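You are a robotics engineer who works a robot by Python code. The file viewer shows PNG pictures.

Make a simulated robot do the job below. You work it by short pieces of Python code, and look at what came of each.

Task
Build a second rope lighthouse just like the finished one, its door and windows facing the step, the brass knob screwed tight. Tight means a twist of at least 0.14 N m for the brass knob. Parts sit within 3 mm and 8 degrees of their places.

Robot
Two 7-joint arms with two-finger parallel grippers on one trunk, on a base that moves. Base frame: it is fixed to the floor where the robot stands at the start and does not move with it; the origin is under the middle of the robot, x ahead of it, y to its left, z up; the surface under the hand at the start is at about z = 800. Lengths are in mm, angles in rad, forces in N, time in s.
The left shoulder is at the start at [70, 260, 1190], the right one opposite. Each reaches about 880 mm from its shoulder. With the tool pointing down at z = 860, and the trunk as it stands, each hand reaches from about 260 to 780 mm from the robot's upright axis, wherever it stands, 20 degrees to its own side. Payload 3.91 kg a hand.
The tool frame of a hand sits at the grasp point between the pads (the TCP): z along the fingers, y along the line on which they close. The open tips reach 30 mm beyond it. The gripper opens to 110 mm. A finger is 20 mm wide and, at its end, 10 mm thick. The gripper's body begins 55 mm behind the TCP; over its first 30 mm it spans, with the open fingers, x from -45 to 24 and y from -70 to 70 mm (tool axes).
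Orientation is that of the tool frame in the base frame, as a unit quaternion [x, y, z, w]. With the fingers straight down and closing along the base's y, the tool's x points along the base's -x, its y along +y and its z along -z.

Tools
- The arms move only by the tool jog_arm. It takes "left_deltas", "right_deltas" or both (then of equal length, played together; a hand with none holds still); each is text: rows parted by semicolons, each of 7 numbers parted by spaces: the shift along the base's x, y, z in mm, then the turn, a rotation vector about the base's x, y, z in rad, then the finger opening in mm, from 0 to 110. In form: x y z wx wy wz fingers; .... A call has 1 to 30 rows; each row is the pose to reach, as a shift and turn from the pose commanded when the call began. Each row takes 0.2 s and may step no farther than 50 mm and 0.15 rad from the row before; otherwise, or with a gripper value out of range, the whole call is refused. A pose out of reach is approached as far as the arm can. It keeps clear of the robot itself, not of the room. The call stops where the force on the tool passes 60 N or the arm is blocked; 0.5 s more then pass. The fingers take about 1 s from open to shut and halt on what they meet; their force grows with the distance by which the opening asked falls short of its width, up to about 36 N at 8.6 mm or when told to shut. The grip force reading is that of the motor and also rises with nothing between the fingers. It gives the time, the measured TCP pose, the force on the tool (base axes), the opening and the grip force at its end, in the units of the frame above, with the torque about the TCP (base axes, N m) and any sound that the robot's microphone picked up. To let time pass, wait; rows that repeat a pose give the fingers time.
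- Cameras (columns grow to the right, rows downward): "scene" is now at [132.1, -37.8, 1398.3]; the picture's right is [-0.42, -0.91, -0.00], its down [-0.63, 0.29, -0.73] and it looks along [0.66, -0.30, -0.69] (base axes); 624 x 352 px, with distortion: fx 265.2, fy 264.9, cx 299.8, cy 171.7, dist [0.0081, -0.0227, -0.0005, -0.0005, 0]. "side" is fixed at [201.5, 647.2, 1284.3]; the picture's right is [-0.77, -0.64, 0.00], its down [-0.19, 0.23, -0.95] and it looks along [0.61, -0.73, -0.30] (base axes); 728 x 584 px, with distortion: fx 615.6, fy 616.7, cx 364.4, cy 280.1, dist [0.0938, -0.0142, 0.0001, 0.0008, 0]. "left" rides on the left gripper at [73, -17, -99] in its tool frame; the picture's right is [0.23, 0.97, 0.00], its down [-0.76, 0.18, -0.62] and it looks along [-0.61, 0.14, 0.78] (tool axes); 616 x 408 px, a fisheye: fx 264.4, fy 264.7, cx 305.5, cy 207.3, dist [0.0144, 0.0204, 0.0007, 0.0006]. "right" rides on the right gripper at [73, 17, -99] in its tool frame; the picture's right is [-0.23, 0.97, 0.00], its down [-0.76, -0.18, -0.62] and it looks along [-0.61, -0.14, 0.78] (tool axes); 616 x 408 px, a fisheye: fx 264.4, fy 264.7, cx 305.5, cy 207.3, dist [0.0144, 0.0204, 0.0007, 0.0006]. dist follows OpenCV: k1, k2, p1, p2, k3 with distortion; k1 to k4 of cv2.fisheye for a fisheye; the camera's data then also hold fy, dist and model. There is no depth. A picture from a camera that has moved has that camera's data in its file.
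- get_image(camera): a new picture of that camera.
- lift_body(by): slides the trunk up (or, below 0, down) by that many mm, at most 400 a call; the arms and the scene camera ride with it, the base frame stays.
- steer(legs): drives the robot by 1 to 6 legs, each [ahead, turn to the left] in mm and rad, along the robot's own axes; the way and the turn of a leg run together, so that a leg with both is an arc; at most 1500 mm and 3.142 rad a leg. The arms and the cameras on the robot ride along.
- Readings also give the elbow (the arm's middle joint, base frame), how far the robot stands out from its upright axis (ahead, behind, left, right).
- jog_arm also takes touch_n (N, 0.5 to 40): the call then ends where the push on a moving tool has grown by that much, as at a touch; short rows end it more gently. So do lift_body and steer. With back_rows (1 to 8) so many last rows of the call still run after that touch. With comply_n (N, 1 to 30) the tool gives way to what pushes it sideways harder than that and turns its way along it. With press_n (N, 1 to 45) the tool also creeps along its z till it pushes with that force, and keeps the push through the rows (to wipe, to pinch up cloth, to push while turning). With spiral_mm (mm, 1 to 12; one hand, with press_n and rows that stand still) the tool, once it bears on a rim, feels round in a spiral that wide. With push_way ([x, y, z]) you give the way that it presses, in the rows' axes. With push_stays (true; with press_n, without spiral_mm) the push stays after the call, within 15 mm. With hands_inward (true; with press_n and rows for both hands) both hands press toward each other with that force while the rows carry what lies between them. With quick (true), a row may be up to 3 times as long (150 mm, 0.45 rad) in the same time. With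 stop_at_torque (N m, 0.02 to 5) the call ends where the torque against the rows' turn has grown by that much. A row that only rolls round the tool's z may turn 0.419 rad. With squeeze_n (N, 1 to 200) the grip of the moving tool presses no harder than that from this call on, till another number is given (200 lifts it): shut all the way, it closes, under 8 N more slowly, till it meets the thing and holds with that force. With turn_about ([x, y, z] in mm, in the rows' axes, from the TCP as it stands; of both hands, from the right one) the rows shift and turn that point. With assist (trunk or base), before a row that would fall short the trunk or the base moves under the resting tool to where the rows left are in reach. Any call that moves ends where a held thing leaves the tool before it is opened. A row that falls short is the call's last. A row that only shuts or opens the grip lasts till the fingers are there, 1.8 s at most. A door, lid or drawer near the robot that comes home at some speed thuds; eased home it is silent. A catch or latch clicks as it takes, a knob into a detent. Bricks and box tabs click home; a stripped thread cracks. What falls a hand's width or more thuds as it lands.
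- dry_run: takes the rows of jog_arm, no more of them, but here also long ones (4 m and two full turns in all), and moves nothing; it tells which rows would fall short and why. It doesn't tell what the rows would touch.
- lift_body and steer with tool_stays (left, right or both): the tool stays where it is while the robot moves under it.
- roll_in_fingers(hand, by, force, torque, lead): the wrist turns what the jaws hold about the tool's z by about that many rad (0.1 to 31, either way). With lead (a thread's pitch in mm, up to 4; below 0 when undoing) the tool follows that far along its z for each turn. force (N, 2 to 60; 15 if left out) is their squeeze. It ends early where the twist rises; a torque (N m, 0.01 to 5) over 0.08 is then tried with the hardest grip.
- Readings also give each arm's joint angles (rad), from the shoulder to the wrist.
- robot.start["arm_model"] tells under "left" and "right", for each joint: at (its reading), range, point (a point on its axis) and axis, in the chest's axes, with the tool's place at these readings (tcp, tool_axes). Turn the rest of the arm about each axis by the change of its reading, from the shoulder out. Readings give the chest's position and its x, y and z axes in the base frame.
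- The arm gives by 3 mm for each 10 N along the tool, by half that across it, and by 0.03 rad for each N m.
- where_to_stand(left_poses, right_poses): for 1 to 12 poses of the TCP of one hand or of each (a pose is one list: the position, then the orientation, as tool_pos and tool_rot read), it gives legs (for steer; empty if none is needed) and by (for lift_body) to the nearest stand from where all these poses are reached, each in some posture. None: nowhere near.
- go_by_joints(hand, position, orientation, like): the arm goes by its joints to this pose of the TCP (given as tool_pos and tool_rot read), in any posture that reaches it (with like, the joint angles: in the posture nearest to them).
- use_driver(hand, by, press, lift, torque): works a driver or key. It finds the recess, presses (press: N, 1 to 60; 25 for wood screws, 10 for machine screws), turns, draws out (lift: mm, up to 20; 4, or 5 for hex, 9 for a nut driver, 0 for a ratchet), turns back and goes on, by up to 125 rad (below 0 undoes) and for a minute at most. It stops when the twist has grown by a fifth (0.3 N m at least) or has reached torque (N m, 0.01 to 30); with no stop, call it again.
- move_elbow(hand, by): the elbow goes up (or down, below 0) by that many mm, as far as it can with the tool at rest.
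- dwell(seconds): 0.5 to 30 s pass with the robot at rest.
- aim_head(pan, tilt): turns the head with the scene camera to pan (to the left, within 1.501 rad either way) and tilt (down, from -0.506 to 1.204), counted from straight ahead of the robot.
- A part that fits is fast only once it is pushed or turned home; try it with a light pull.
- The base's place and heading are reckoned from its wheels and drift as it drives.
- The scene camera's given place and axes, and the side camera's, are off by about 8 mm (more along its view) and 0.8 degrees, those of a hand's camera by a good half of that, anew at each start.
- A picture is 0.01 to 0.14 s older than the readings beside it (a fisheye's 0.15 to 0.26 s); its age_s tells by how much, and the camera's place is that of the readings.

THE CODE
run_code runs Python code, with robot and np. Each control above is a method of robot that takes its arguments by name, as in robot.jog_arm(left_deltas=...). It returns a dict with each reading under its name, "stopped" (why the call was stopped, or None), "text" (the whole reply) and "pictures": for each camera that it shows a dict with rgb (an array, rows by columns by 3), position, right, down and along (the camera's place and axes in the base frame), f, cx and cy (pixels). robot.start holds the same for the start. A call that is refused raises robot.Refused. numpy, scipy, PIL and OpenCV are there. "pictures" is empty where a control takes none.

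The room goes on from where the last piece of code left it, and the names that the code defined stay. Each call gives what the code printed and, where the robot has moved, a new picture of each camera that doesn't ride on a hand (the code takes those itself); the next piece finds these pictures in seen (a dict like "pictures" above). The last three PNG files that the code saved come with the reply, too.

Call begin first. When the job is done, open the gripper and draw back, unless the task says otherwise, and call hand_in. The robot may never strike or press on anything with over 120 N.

Request:
begin()

```text
The code runs in /workdir/runs/start0.
time: 0.0
left_tool_pos: [514.8, 56.4, 1239.1]
left_tool_rot: [0.001, 1.0, -0.001, 0.001]
left_force: [-0.4, -1.0, 0.2]
left_wrist_torque: [0.02, -0.03, 0.02]
left_width: 109.9
left_grasp_force: 0.0
left_joint angles: [2.674, -0.101, -2.515, 1.492, -0.506, 1.161, -3.005]
left_elbow: [264.7, 204.2, 1514.0]
right_tool_pos: [517.8, -353.6, 1060.7]
right_tool_rot: [0.0, 1.0, -0.001, 0.001]
right_force: [0.0, 0.1, 0.0]
right_wrist_torque: [-0.04, -0.01, 0.01]
right_width: 110.1
right_grasp_force: 0.0
right_joint angles: [2.128, 0.754, -2.009, 1.756, -1.459, 0.382, 2.505]
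right_elbow: [326.0, -499.1, 1336.9]
trunk travel left (down, up): [-700.0, 240.0]
robot x, y, heading: [-2.2, 2.5, -0.001]
stands out: [572.0, 284.0, 323.0, 579.0]
chest position: [0.6, -0.2, 1190.8]
chest axes: [[1.0, 0.0, -0.0002], [0.0, 1.0, 0.0002], [0.0002, -0.0002, 1.0]]
head pan, tilt: [-0.429, 0.759]
at 0 s; pictures: scene, side
```

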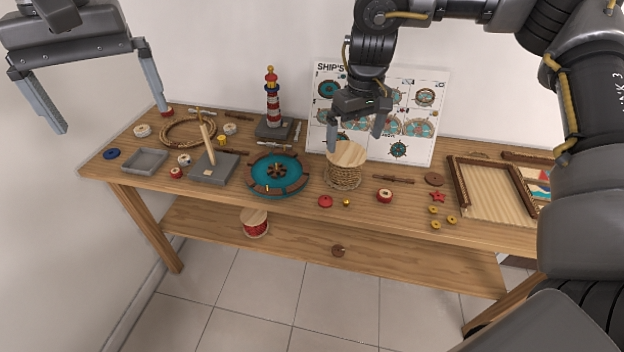

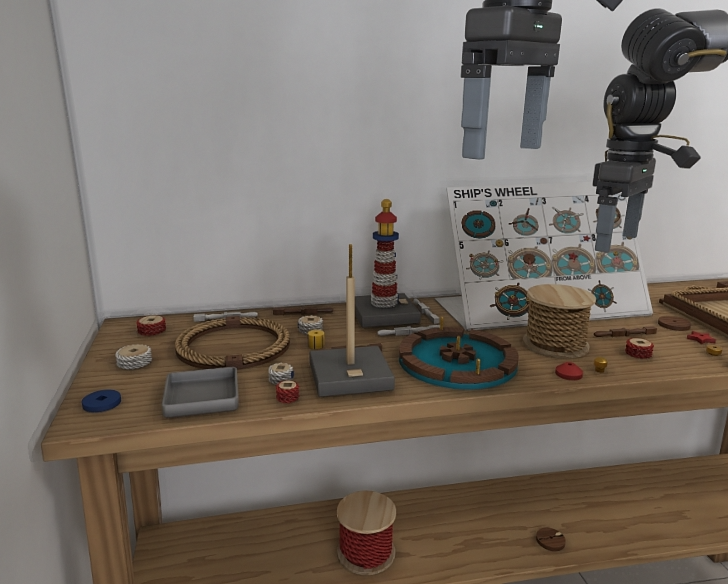

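```python
import cv2, json
from PIL import Image
print(robot.start.keys())
print(robot.start['arm_model'])
def save(p,name,scale=1,box=None):
    im=p['rgb'] if isinstance(p,dict) else p
    if box: im=im[box[1]:box[3],box[0]:box[2]]
    im=cv2.resize(im,None,fx=scale,fy=scale,interpolation=cv2.INTER_CUBIC)
    Image.fromarray(im).save(name)
r=robot.get_image(camera='left'); print(r.keys()); print({k:v for k,v in r['pictures']['left'].items() if k!='rgb'})
L0=r['pictures']['left']
R0=robot.get_image(camera='right')['pictures']['right']
S0=robot.start['pictures']['side']; C0=robot.start['pictures']['scene']
save(L0,'a.png',2); save(R0,'b.png',2); save(S0,'c.png',3,(60,180,480,440))
```

```text
dict_keys(['stopped', 'text', 'time', 'left_tool_pos', 'left_tool_rot', 'left_force', 'left_wrist_torque', 'left_width', 'left_grasp_force', 'left_joint angles', 'left_elbow', 'right_tool_pos', 'right_tool_rot', 'right_force', 'right_wrist_torque', 'right_width', 'right_grasp_force', 'right_joint angles', 'right_elbow', 'trunk travel left (down, up)', 'robot x, y, heading', 'stands out', 'chest position', 'chest axes', 'head pan, tilt', 'pictures', 'arm_model'])
{'left': {'at': [2.67315, -0.10053, -2.51432, 1.49295, -0.50615, 1.16152, -3.00528], 'range': [[-1.15192, 2.96706], [-0.40143, 2.56563], [-2.56563, 2.56563], [0.03491, 2.51327], [-1.46608, 1.46608], [-2.00713, 2.00713], [-3.00197, 3.00197]], 'point': [[69.8, 188.0, 0.1], [69.8, 260.3, 0.0], [120.8, 249.0, 100.8], [261.3, 204.3, 323.1], [442.6, 65.7, 270.9], [513.1, 55.9, 240.1], [513.1, 55.9, 185.1]], 'axis': [[0.0, -1.0, 0.0002], [-0.8924, 0.0001, 0.4513], [-0.449, 0.1002, -0.8879], [0.5605, 0.8055, -0.1925], [-0.3935, 0.0544, -0.9177], [0.1369, 0.9906, 0.0001], [-0.0008, 0.0001, 1.0]], 'slides': [False, False, False, False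, False, False, False], 'tcp': [513.2, 55.9, 50.1], 'tool_axes': [[-1.0, 0.001, -0.0008], [0.001, 1.0, -0.0001], [0.0008, -0.0001, -1.0]]}, 'right': {'at': [2.12843, 0.75485, -2.00957, 1.7558, -1.45997, 0.3824, 2.5042], 'range': [[-1.15192, 2.96706], [-0.40143, 2.56563], [-2.56563, 2.56563], [0.03491, 2.51327], [-1.46608, 1.46608], [-2.00713, 2.00713], [-3.00197, 3.00197]], 'point': [[69.8, -187.6, 0.1], [69.8, -260.0, 0.1], [139.9, -337.7, 43.9], [326.9, -498.8, 145.1], [495.0, -336.2, 132.8], [518.3, -353.4, 60.9], [518.3, -353.4, 5.9]], 'axis': [[0.0, -1.0, 0.0002], [0.5293, -0.0001, -0.8484], [0.618, -0.6851, 0.3856], [-0.2321, 0.3096, 0.9221], [0.7456, -0.5521, 0.3731], [0.5951, 0.8036, -0.0001], [0.0, -0.0001, -1.0]], 'slides': [False, False, False, False, False, False, False], 'tcp': [518.3, -353.4, -129.1], 'tool_axes': [[-1.0, 0.0001, 0.0], [0.0001, 1.0, -0.0001], [0.0, -0.0001, -1.0]]}}
dict_keys(['stopped', 'text', 'taken', 'pictures'])
{'position': array([ 440.2,   38.9, 1338.2]), 'right': array([-0.2255,  0.9743, -0.0015]), 'down': array([0.7612, 0.1772, 0.6238]), 'along': array([ 0.608 ,  0.1395, -0.7816]), 'f': 264.4, 'cx': 305.5, 'cy': 207.3, 'fy': 264.7, 'dist': array([0.0144, 0.0204, 0.0007, 0.0006]), 'model': 'fisheye', 'age_s': 0.182}
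at 0 s; pictures: a.png, b.png, c.png
```

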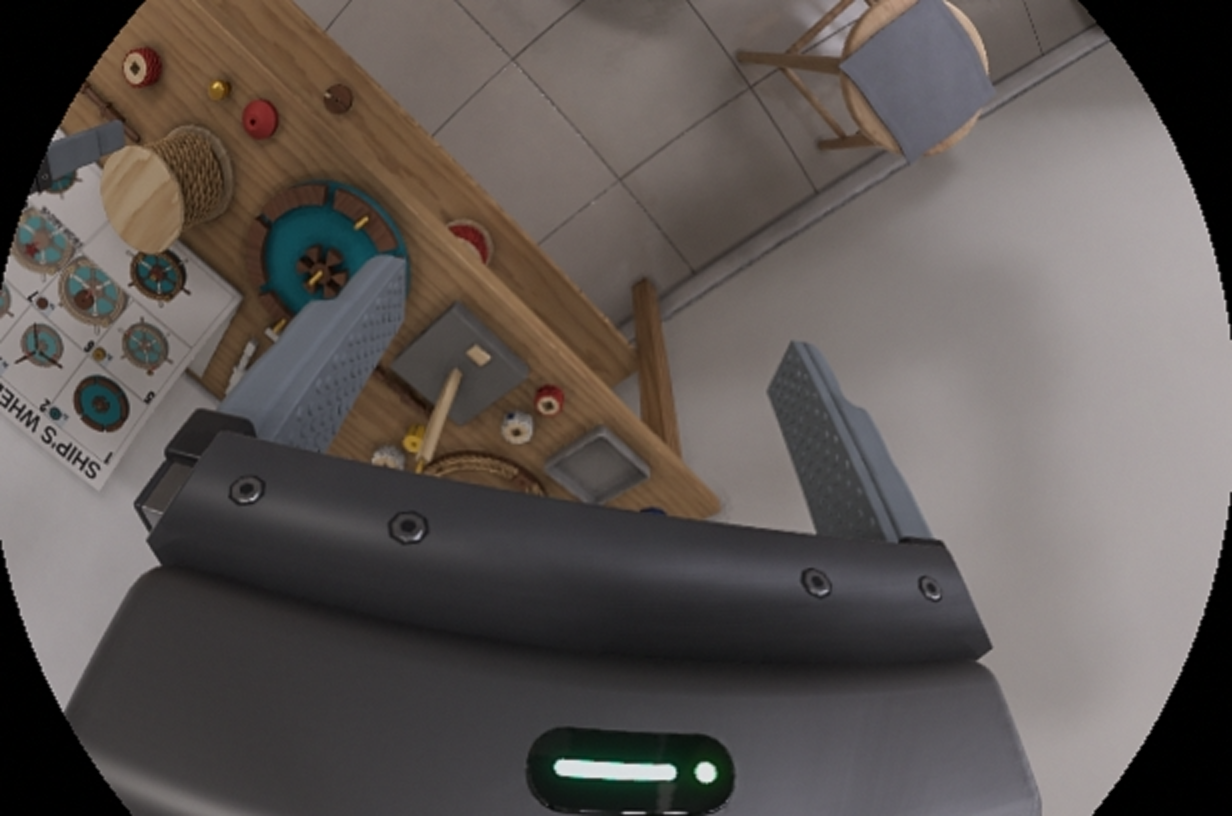

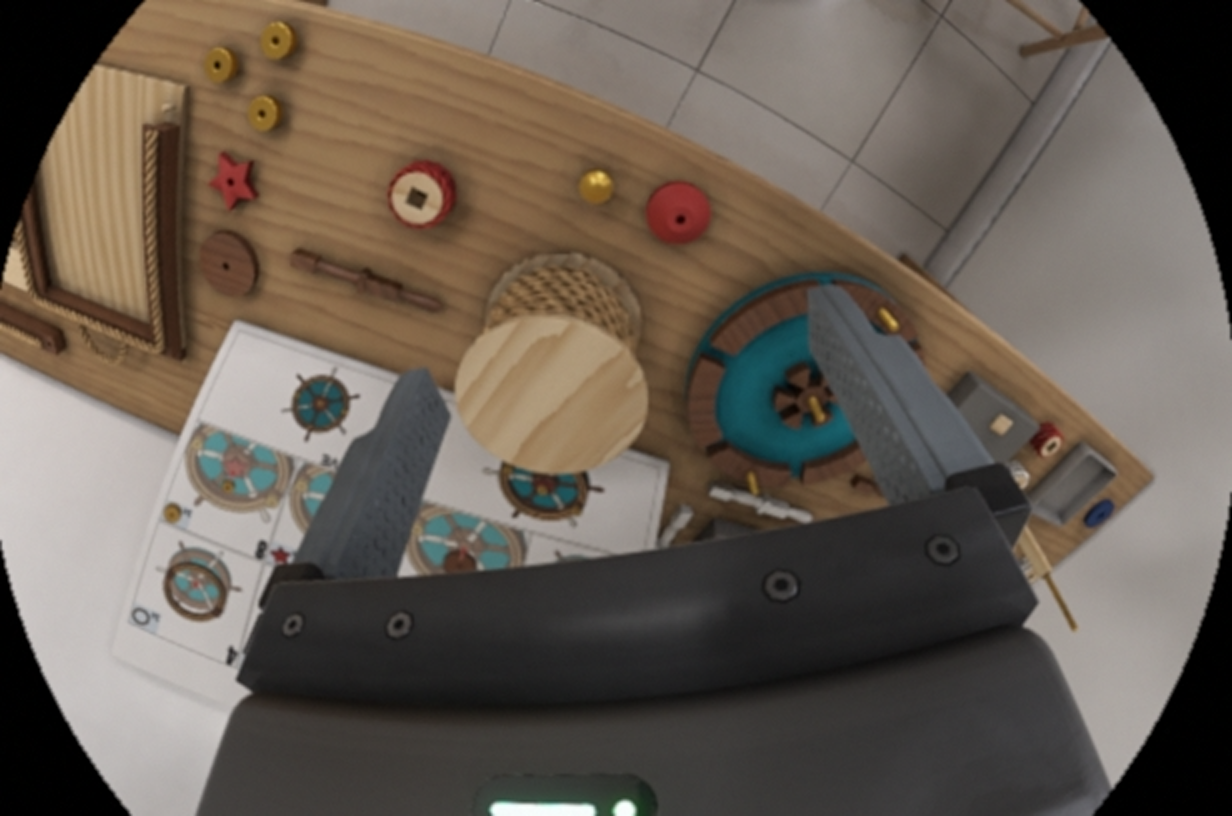

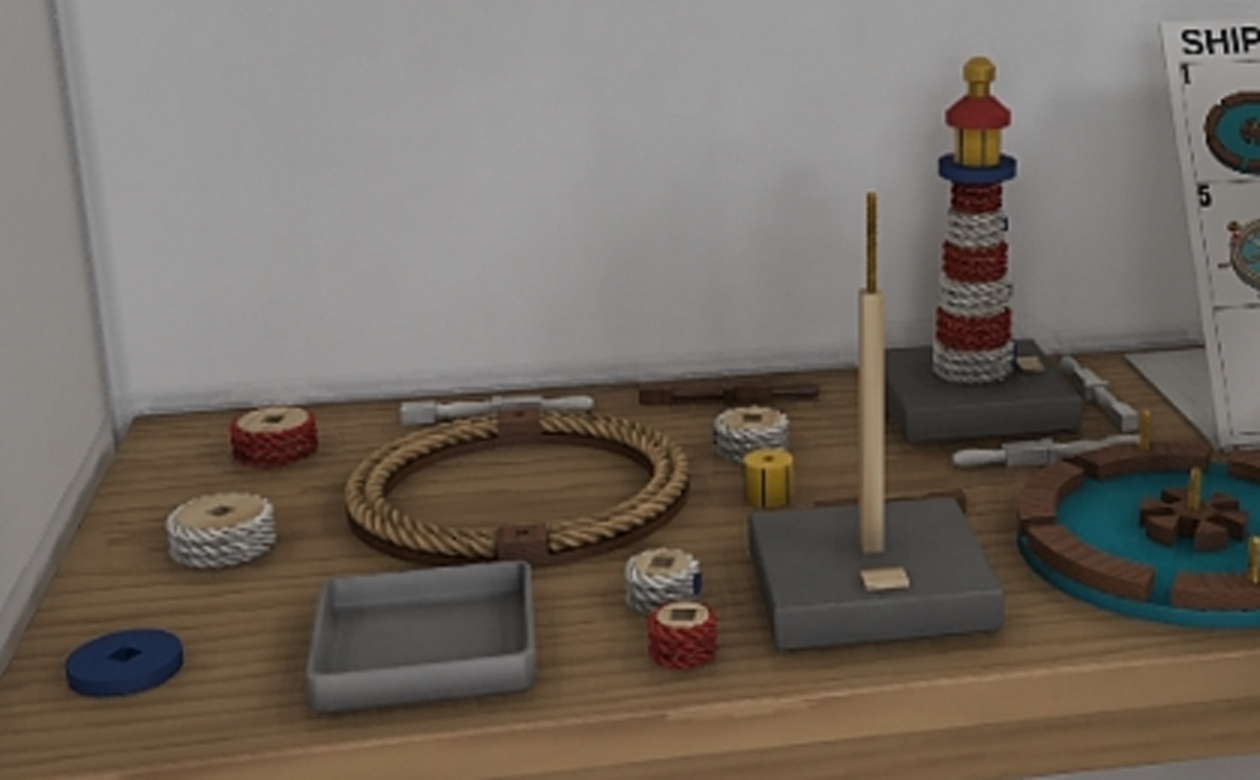

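```python
from scipy.spatial.transform import Rotation as Rot
for n,p in [('S',S0),('C',C0)]: print({k:v for k,v in p.items() if k!='rgb'})
def Kof(p): return np.array([[p['f'],0,p['cx']],[0,p.get('fy',p['f']),p['cy']],[0,0,1.]])
def Rof(p): return np.array([p['right'],p['down'],p['along']],float)
def proj(p,X):
    X=np.asarray(X,float); sh=X.shape[:-1]
    c=(X.reshape(-1,3)-np.asarray(p['position'],float))@Rof(p).T
    d=np.asarray(p['dist'],float); K=Kof(p)
    if p.get('model')=='fisheye':
        r=np.hypot(c[:,0],c[:,1]); th=np.arctan2(r,c[:,2])
        td=th*(1+d[0]*th**2+d[1]*th**4+d[2]*th**6+d[3]*th**8)
        s=td/np.maximum(r,1e-9); x=c[:,0]*s; y=c[:,1]*s
    else:
        z=np.where(c[:,2]>1,c[:,2],np.nan)
        a=c[:,0]/z;b=c[:,1]/z;r2=a*a+b*b
        r2=np.where(r2>2.5,np.nan,r2)
        g=1+d[0]*r2+d[1]*r2**2+d[4]*r2**3
        x=a*g+2*d[2]*a*b+d[3]*(r2+2*a*a); y=b*g+d[2]*(r2+2*b*b)+2*d[3]*a*b
    return np.stack([K[0,0]*x+K[0,2],K[1,1]*y+K[1,2]],-1).reshape(sh+(2,))
def ray(p,uv):
    uv=np.asarray(uv,float).reshape(-1,2); K=Kof(p); d=np.asarray(p['dist'],float)
    if p.get('model')=='fisheye':
        x=(uv[:,0]-K[0,2])/K[0,0]; y=(uv[:,1]-K[1,2])/K[1,1]; td=np.hypot(x,y); th=td.copy()
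        for i in range(20):
            th=th-(th*(1+d[0]*th**2+d[1]*th**4+d[2]*th**6+d[3]*th**8)-td)/(1+3*d[0]*th**2+5*d[1]*th**4+7*d[2]*th**6+9*d[3]*th**8)
        s=np.sin(th)/np.maximum(td,1e-9); c=np.stack([x*s,y*s,np.cos(th)],-1)
    else:
        u=cv2.undistortPoints(uv.reshape(-1,1,2),K,d).reshape(-1,2); c=np.c_[u,np.ones(len(u))]; c/=np.linalg.norm(c,axis=1)[:,None]
    return c@Rof(p)
def onz(p,uv,z):
    d=ray(p,uv); o=np.asarray(p['position'],float); t=(z-o[2])/d[:,2]
    return (o+d*t[:,None]).squeeze()
def tri(obs):
    A=np.zeros((3,3));b=np.zeros(3)
    for p,uv in obs:
        d=ray(p,uv)[0];M=np.eye(3)-np.outer(d,d);A+=M;b+=M@np.asarray(p['position'],float)
    X=np.linalg.solve(A,b)
    return X,[np.round(proj(p,X)-np.array(uv),1) for p,uv in obs]
def topmap(p,z,xr,yr,s=1.,grid=50):
    # up = +x, left = +y
    xs=np.arange(xr[1],xr[0],-1/s); ys=np.arange(yr[1],yr[0],-1/s)
    X=np.stack(list(np.meshgrid(xs,ys,indexing='ij'))+[np.full((len(xs),len(ys)),float(z))],-1)
    uv=np.nan_to_num(proj(p,X),nan=-10).astype(np.float32)
    im=cv2.remap(p['rgb'],uv[...,0],uv[...,1],cv2.INTER_CUBIC)
    if grid:
        ov=im.copy()
        for x in np.arange(np.ceil(xr[0]/grid)*grid,xr[1],grid):
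            r_=int(round((xr[1]-x)*s)); cv2.line(ov,(0,r_),(im.shape[1],r_),(0,255,0),1); cv2.putText(im,str(int(x)),(2,r_-2),0,0.4,(255,255,0),1); cv2.putText(ov,str(int(x)),(2,r_-2),0,0.4,(255,255,0),1)
        for y in np.arange(np.ceil(yr[0]/grid)*grid,yr[1],grid):
            c_=int(round((yr[1]-y)*s)); cv2.line(ov,(c_,0),(c_,im.shape[0]),(0,255,0),1); cv2.putText(im,str(int(y)),(c_+2,12),0,0.4,(255,255,0),1); cv2.putText(ov,str(int(y)),(c_+2,12),0,0.4,(255,255,0),1)
        im=cv2.addWeighted(im,0.7,ov,0.3,0)
    return im
print('knob',tri([(S0,(600.5,364)),(C0,(346.5,202)),(R0,(298,93.5))]))
print('blue',tri([(S0,(101.5,398)),(C0,(111.5,153)),(R0,(550,256))]))
print('post tip',tri([(S0,(350.5,244)),(R0,(537,314))]))
print('ref knob',tri([(S0,(386.5,203.5)),(C0,(270,68))]))
save(topmap(S0,800,(100,1100),(-900,400),1,100),'a.png'); save(topmap(C0,800,(100,1100),(-900,400),1,100),'b.png'); save(C0,'c.png',4,(70,50,400,240))
```

```text
{'position': array([ 201.5,  647.2, 1284.3]), 'right': array([-0.7657, -0.6432,  0.    ]), 'down': array([-0.191 ,  0.2274, -0.9549]), 'along': array([ 0.6142, -0.7312, -0.297 ]), 'f': 615.6, 'cx': 364.4, 'cy': 280.1, 'fy': 616.7, 'dist': array([ 0.0938, -0.0142,  0.0001,  0.0008,  0.    ]), 'model': 'radial', 'age_s': 0.097}
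{'position': array([ 132.1,  -37.8, 1398.3]), 'right': array([-4.164e-01, -9.092e-01, -1.000e-04]), 'down': array([-0.6257,  0.2866, -0.7255]), 'along': array([ 0.6596, -0.302 , -0.6882]), 'f': 265.2, 'cx': 299.8, 'cy': 171.7, 'fy': 264.9, 'dist': array([ 0.0081, -0.0227, -0.0005, -0.0005,  0.    ]), 'model': 'radial', 'age_s': 0.023}
knob (array([ 521.6244016 , -363.28843137,  824.9152587 ]), [array([0.1, 2.4]), array([ 0.6, -2.4]), array([ 1.3, -2.6])])
blue (array([1048.9095349 ,  252.25936385,  822.40498594]), [array([1.4, 7.8]), array([ 1. , -2.4]), array([1.8, 1. ])])
post tip (array([ 825.07466111,  -63.1683167 , 1043.99498536]), [array([0.9, 3.7]), array([0.9, 3.7])])
ref knob (array([ 937.62269858, -300.55960906, 1062.44527555]), [array([1.3, 3. ]), array([-0.7, -2.1])])
at 0 s; pictures: a.png, b.png, c.png
```

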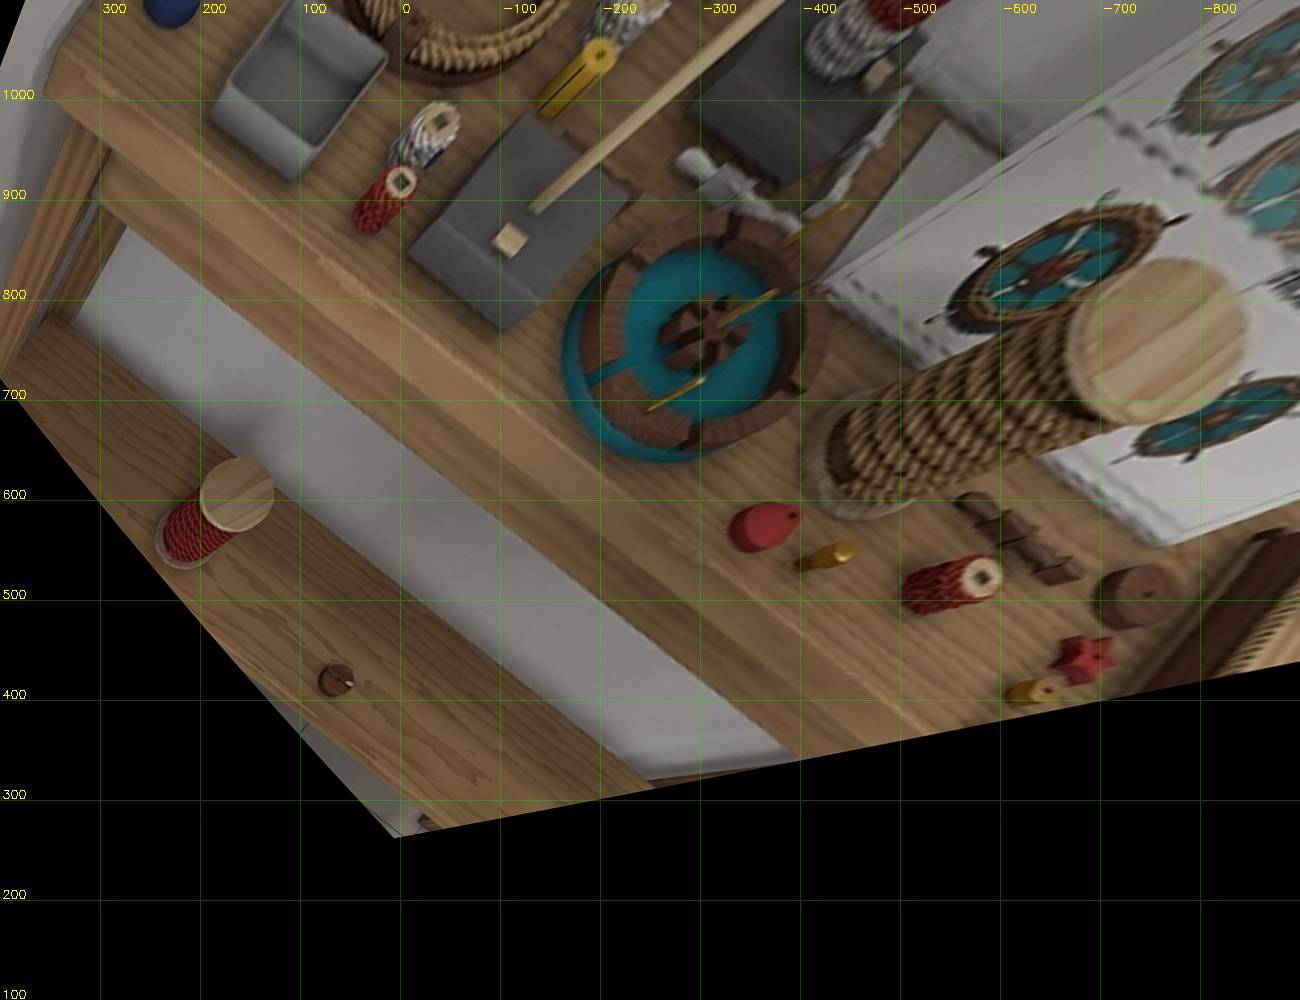

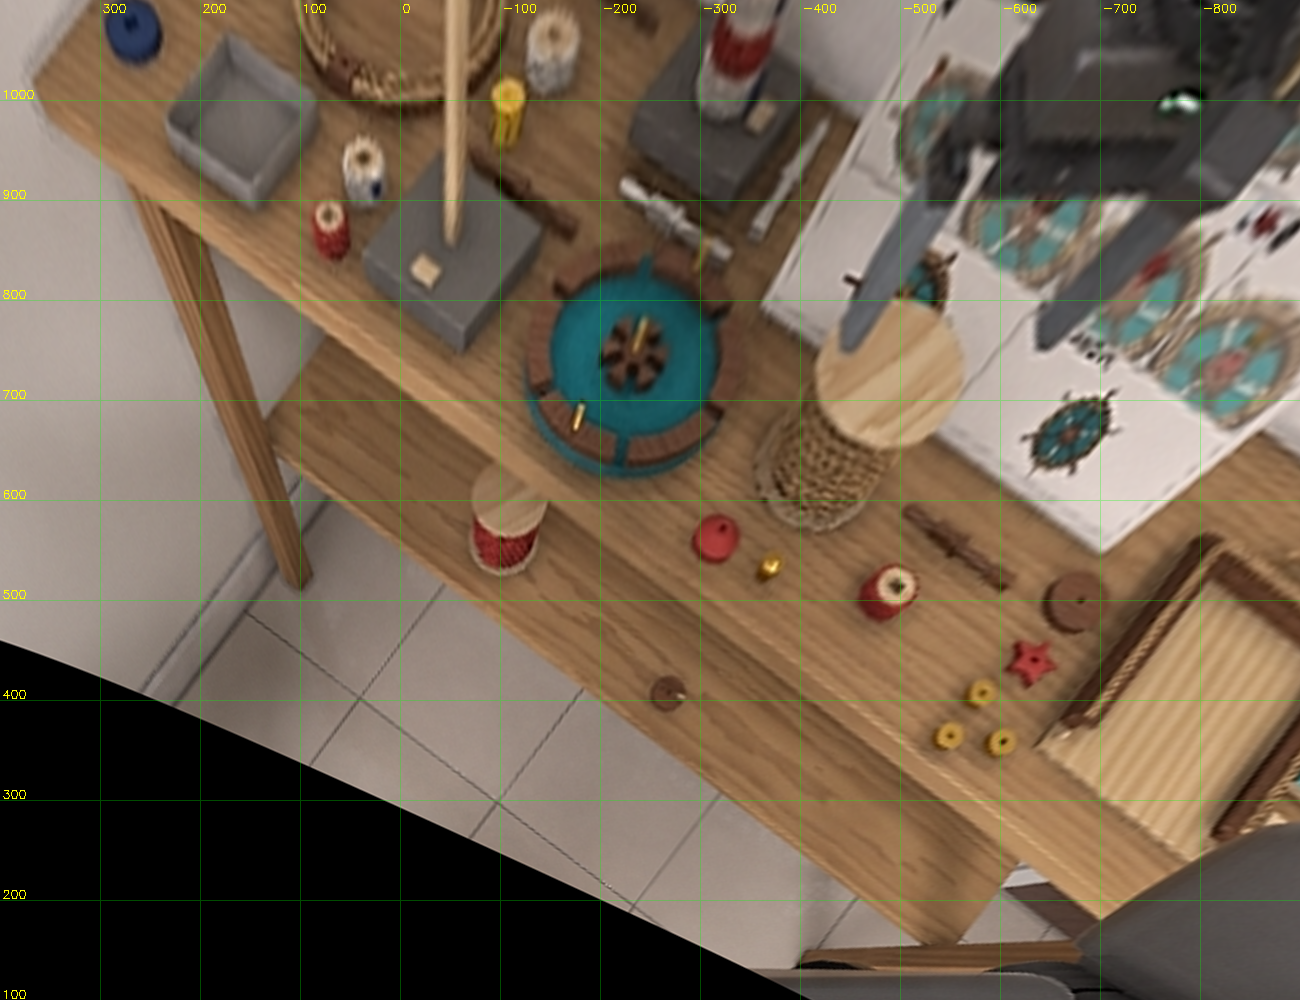

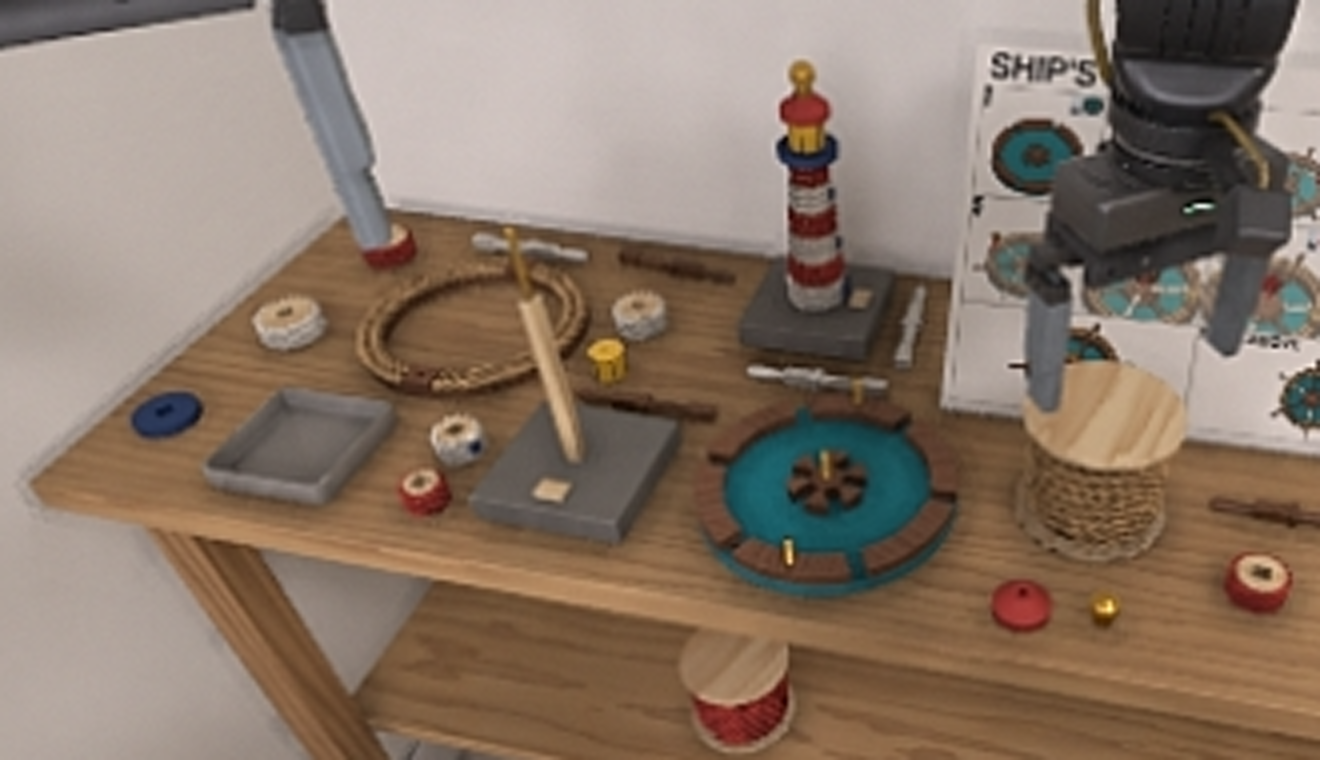

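```python
ims=[];pics={}
for pan,tilt in [(1.3,0.7),(0.5,0.7),(0.0,1.2),(-1.3,0.8)]:
    r=robot.aim_head(pan=pan,tilt=tilt)
    p=robot.get_image(camera='scene')['pictures']['scene']; pics[(pan,tilt)]=p; ims.append(p['rgb'])
save(np.vstack([np.hstack(ims[:2]),np.hstack(ims[2:])]),'a.png',1.3)
robot.aim_head(pan=-0.1,tilt=0.7)
for n,a,b in [('redfar',(151,319.5),(167,109)),('whiteL',(133.5,350),(142,127.5)),('whiteM',(311,319.5),(230,126.5)),('whiteS',(281,367.5),(184,157.5)),('redS',(287.5,385),(175.5,171)),('yellow',(316.5,333),(221.5,137.5)),('redR',(640,343),(384.5,193)),('roof',(570,364),(325,197.5))]:
    X,e=tri([(S0,a),(C0,b)]); print(n,X.round(),e, round(X[0]*.787-X[1]*.616), round(X[0]*.616+X[1]*.787))
```

```text
redfar [1228.   55.  850.] [array([2.1, 4.2]), array([-1.1, -2.1])] 933 800
whiteL [1128.  150.  849.] [array([2.2, 4.2]), array([-1.1, -2. ])] 795 813
whiteM [1000. -147.  848.] [array([1.9, 3.5]), array([-0.8, -2. ])] 878 500
whiteS [891.  31. 844.] [array([2.4, 4.1]), array([-1. , -2.2])] 682 573
redS [840.  64. 841.] [array([2.9, 4.7]), array([-1.1, -2.5])] 622 568
yellow [ 942. -103.  849.] [array([2. , 3.5]), array([-0.8, -2. ])] 805 499
redR [ 489. -462.  843.] [array([1.2, 1.1]), array([-0.3, -0.9])] 670 -62
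roof [ 549. -305.  839.] [array([1.6, 1.7]), array([-0.5, -1.2])] 620 98
at 9 s; pictures: scene, side, a.png
```

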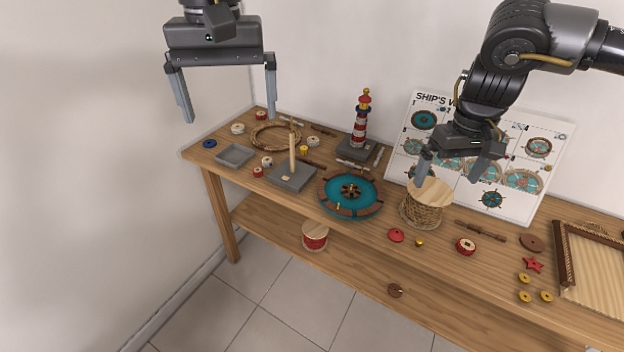

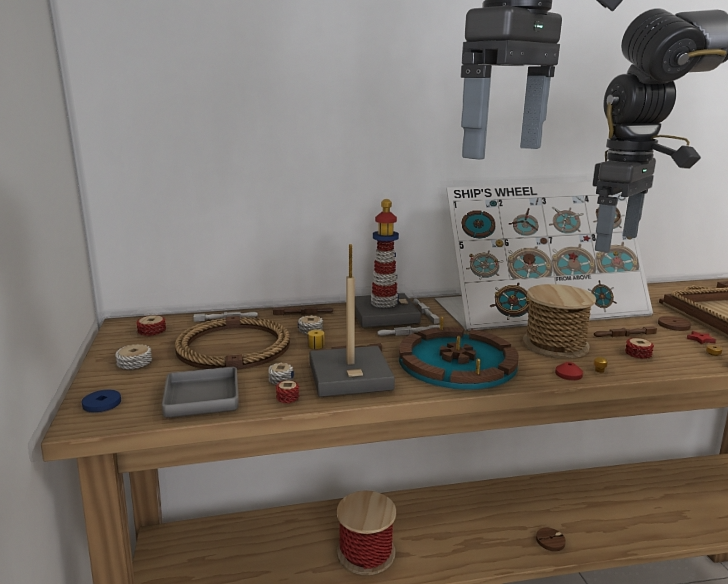

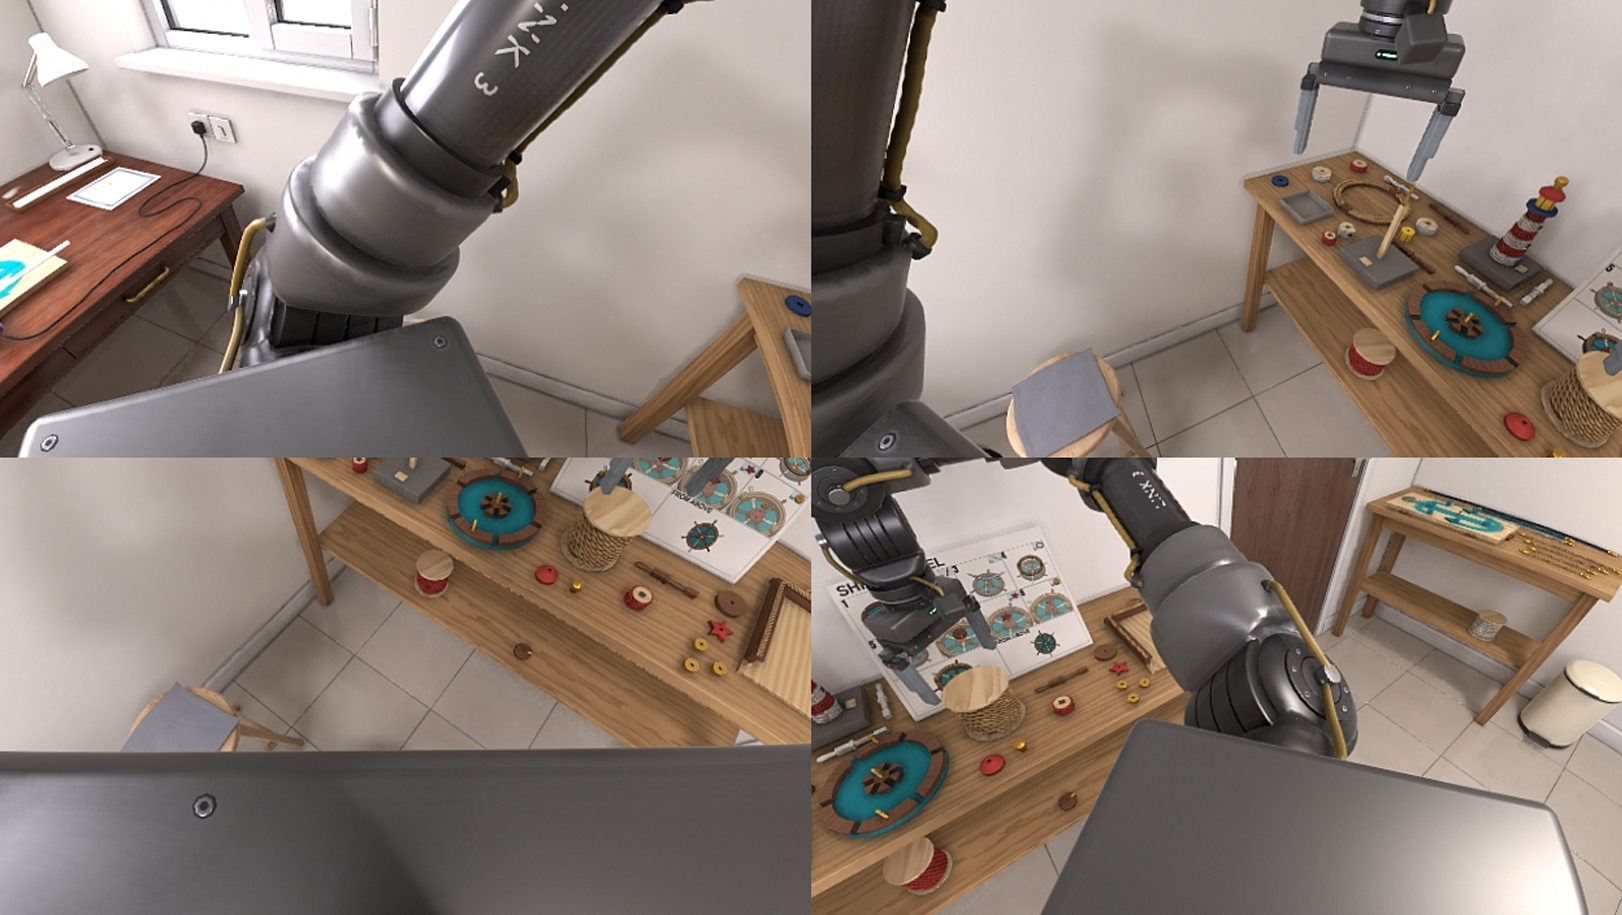

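```python
P1=pics[(0.5,0.7)];P2=pics[(0.0,1.2)]
print('seat corner',tri([(P1,((1093-811)/1.3,348/1.3)),(L0,(455,81)),(P2,(178/1.3,(682-457.6)/1.3))]))
print('foot',onz(L0,(370,28.5),0),onz(P2,(302/1.3,(742-457.6)/1.3),0))
print('foot2',onz(L0,(410,73),0))
print('bench leg',onz(L0,(321,141),0),onz(P2,(325/1.3,(603-457.6)/1.3),0))
a=topmap(L0,0,(-200,1300),(-600,1100),0.5,200);b=topmap(P2,0,(-200,1300),(-600,1100),0.5,200)
save(np.hstack([a,b]),'a.png')
a=topmap(R0,0,(-500,1000),(-900,800),0.5,200);b=topmap(P1,0,(-200,1300),(-600,1100),0.5,200)
save(np.hstack([a,b]),'b.png')
```

```text
seat corner (array([450.57254181, 575.64199065, 478.35239829]), [array([-0.1,  0.2]), array([1.7, 0.6]), array([ 2. , -0.1])])
foot [365.01193278 330.87639408   0.        ] [378.64903988 348.24423375   0.        ]
foot2 [511.27421098 598.23873166   0.        ]
bench leg [1008.47315679  255.71199491    0.        ] [1028.02225993  300.97937088    0.        ]
at 9 s; pictures: a.png, b.png
```

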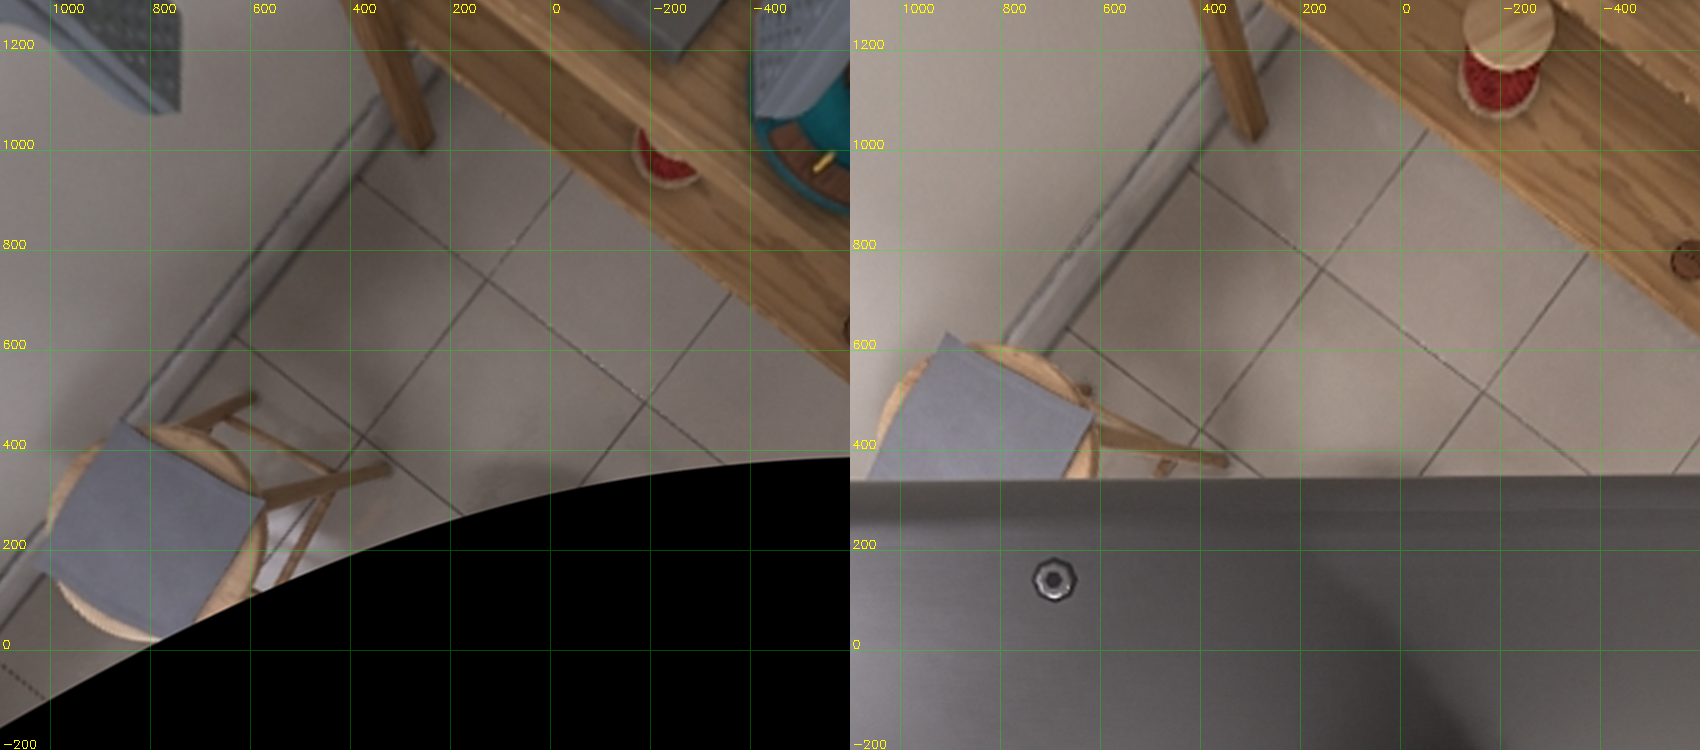

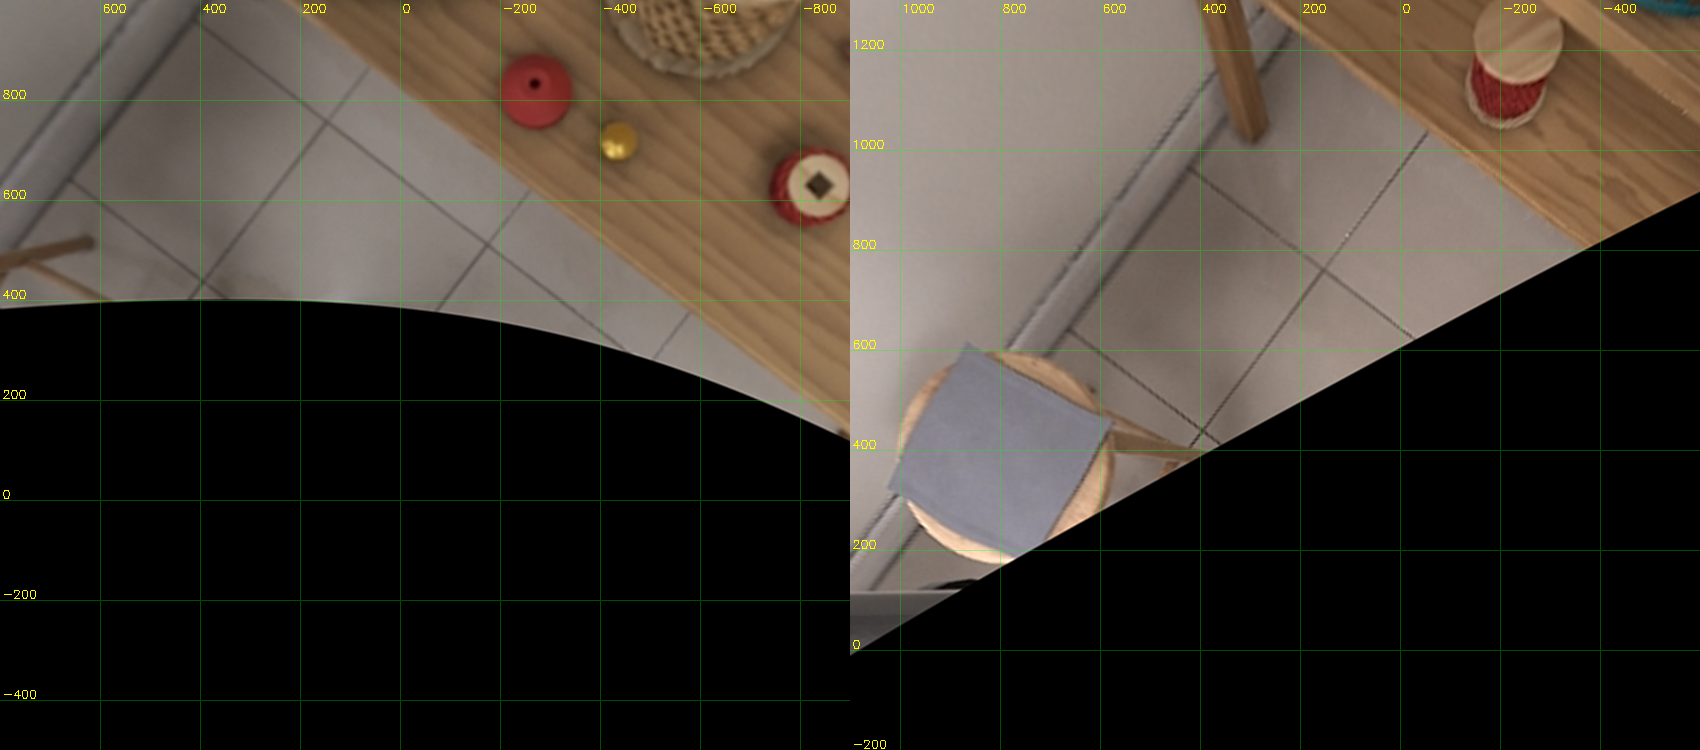

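```python
ST={}
def upd(r):
    for k,v in r.items():
        if k not in('pictures',): ST[k]=v
    return r
upd(robot.dwell(seconds=0.5))
def pos(h): return np.array(ST[h+'_tool_pos'],float)
def rot(h): return Rot.from_quat(ST[h+'_tool_rot'])
GR={'left':110.,'right':110.}
def rows_to(h,p=None,R=None,g=None,step=40,astep=0.13,n=None):
    dp=np.zeros(3) if p is None else np.asarray(p,float)-pos(h)
    dr=np.zeros(3) if R is None else (R*rot(h).inv()).as_rotvec()
    return rows_d(h,dp,dr,g,step,astep,n)
def rows_d(h,dp,dr=(0,0,0),g=None,step=40,astep=0.13,n=None):
    dp=np.asarray(dp,float);dr=np.asarray(dr,float)
    g=GR[h] if g is None else g
    if n is None: n=int(max(1,np.ceil(np.linalg.norm(dp)/step),np.ceil(np.linalg.norm(dr)/astep)))
    return [list(dp*(i+1)/n)+list(dr*(i+1)/n)+[g] for i in range(n)]
def txt(rows): return '; '.join(' '.join('%.4f'%x for x in r) for r in rows)
def brief(h,r=None):
    print(h,'t',ST['time'],'pos',ST[h+'_tool_pos'],'F',ST[h+'_force'],'T',ST[h+'_wrist_torque'],'w',ST[h+'_width'],'gf',ST[h+'_grasp_force'],'elb',ST[h+'_elbow'],'stop',ST['stopped'])
def extra(r):
    keys=('time','left_','right_','trunk travel','robot x','stands out','chest ','head pan')
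    ls=[l for l in r['text'].split('\n') if l.strip() and not l.startswith(keys)]
    if ls: print('  >>',' | '.join(ls))
def jog(h,rows,quiet=False,**kw):
    r=upd(robot.jog_arm(**{h+'_deltas':txt(rows)},**kw)); GR[h]=rows[-1][6]
    if not quiet or r['stopped']: brief(h)
    extra(r)
    return r
def cam(c): return robot.get_image(camera=c)['pictures'][c]
r=jog('left',rows_d('left',(0,0,0),(0,0.6,0)))
print(r['text'])
p=cam('left'); save(p,'a.png',2); save(topmap(p,250,(-400,700),(-500,600),0.8,100),'b.png')
Lb=p
```

```text
left t 10.0 pos [511.8, 55.2, 1240.7] F [-0.7, -1.0, 0.4] T [0.04, -0.02, 0.01] w 109.9 gf 0.0 elb [277.5, 195.6, 1500.5] stop None
  >> left hand out of reach, approached as far as the arm can: row 2 (row 2: joint 3, 7 at its end (1 is at the shoulder); short by 1.0 mm and 0.105 rad) | left joints allow a turn about the tool's z of: [0.0, -6.283]
time: 10.0
left_tool_pos: [511.8, 55.2, 1240.7]
left_tool_rot: [0.0, 0.998, -0.002, -0.07]
left_force: [-0.7, -1.0, 0.4]
left_wrist_torque: [0.04, -0.02, 0.01]
left_width: 109.9
left_grasp_force: 0.0
left_joint angles: [2.618, -0.124, -2.552, 1.393, -0.489, 1.333, -3.028]
left_elbow: [277.5, 195.6, 1500.5]
left hand out of reach, approached as far as the arm can: row 2 (row 2: joint 3, 7 at its end (1 is at the shoulder); short by 1.0 mm and 0.105 rad)
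right_tool_pos: [517.3, -353.4, 1061.0]
right_tool_rot: [0.0, 1.0, -0.001, 0.001]
right_force: [-0.6, 0.3, 0.1]
right_wrist_torque: [0.03, -0.02, 0.01]
right_width: 110.1
right_grasp_force: 0.1
right_joint angles: [2.128, 0.756, -2.011, 1.754, -1.459, 0.382, 2.503]
right_elbow: [326.0, -499.1, 1336.9]
left joints allow a turn about the tool's z of: [0.0, -6.283]
trunk travel left (down, up): [-700.0, 240.0]
robot x, y, heading: [-2.2, 2.5, -0.001]
stands out: [586.0, 284.0, 324.0, 579.0]
chest position: [0.3, 0.7, 1189.8]
chest axes: [[1.0, 0.0, 0.0005], [0.0, 1.0, -0.0002], [-0.0005, 0.0002, 1.0]]
head pan, tilt: [-0.098, 0.7]
at 10 s; pictures: scene, side, a.png, b.png
```

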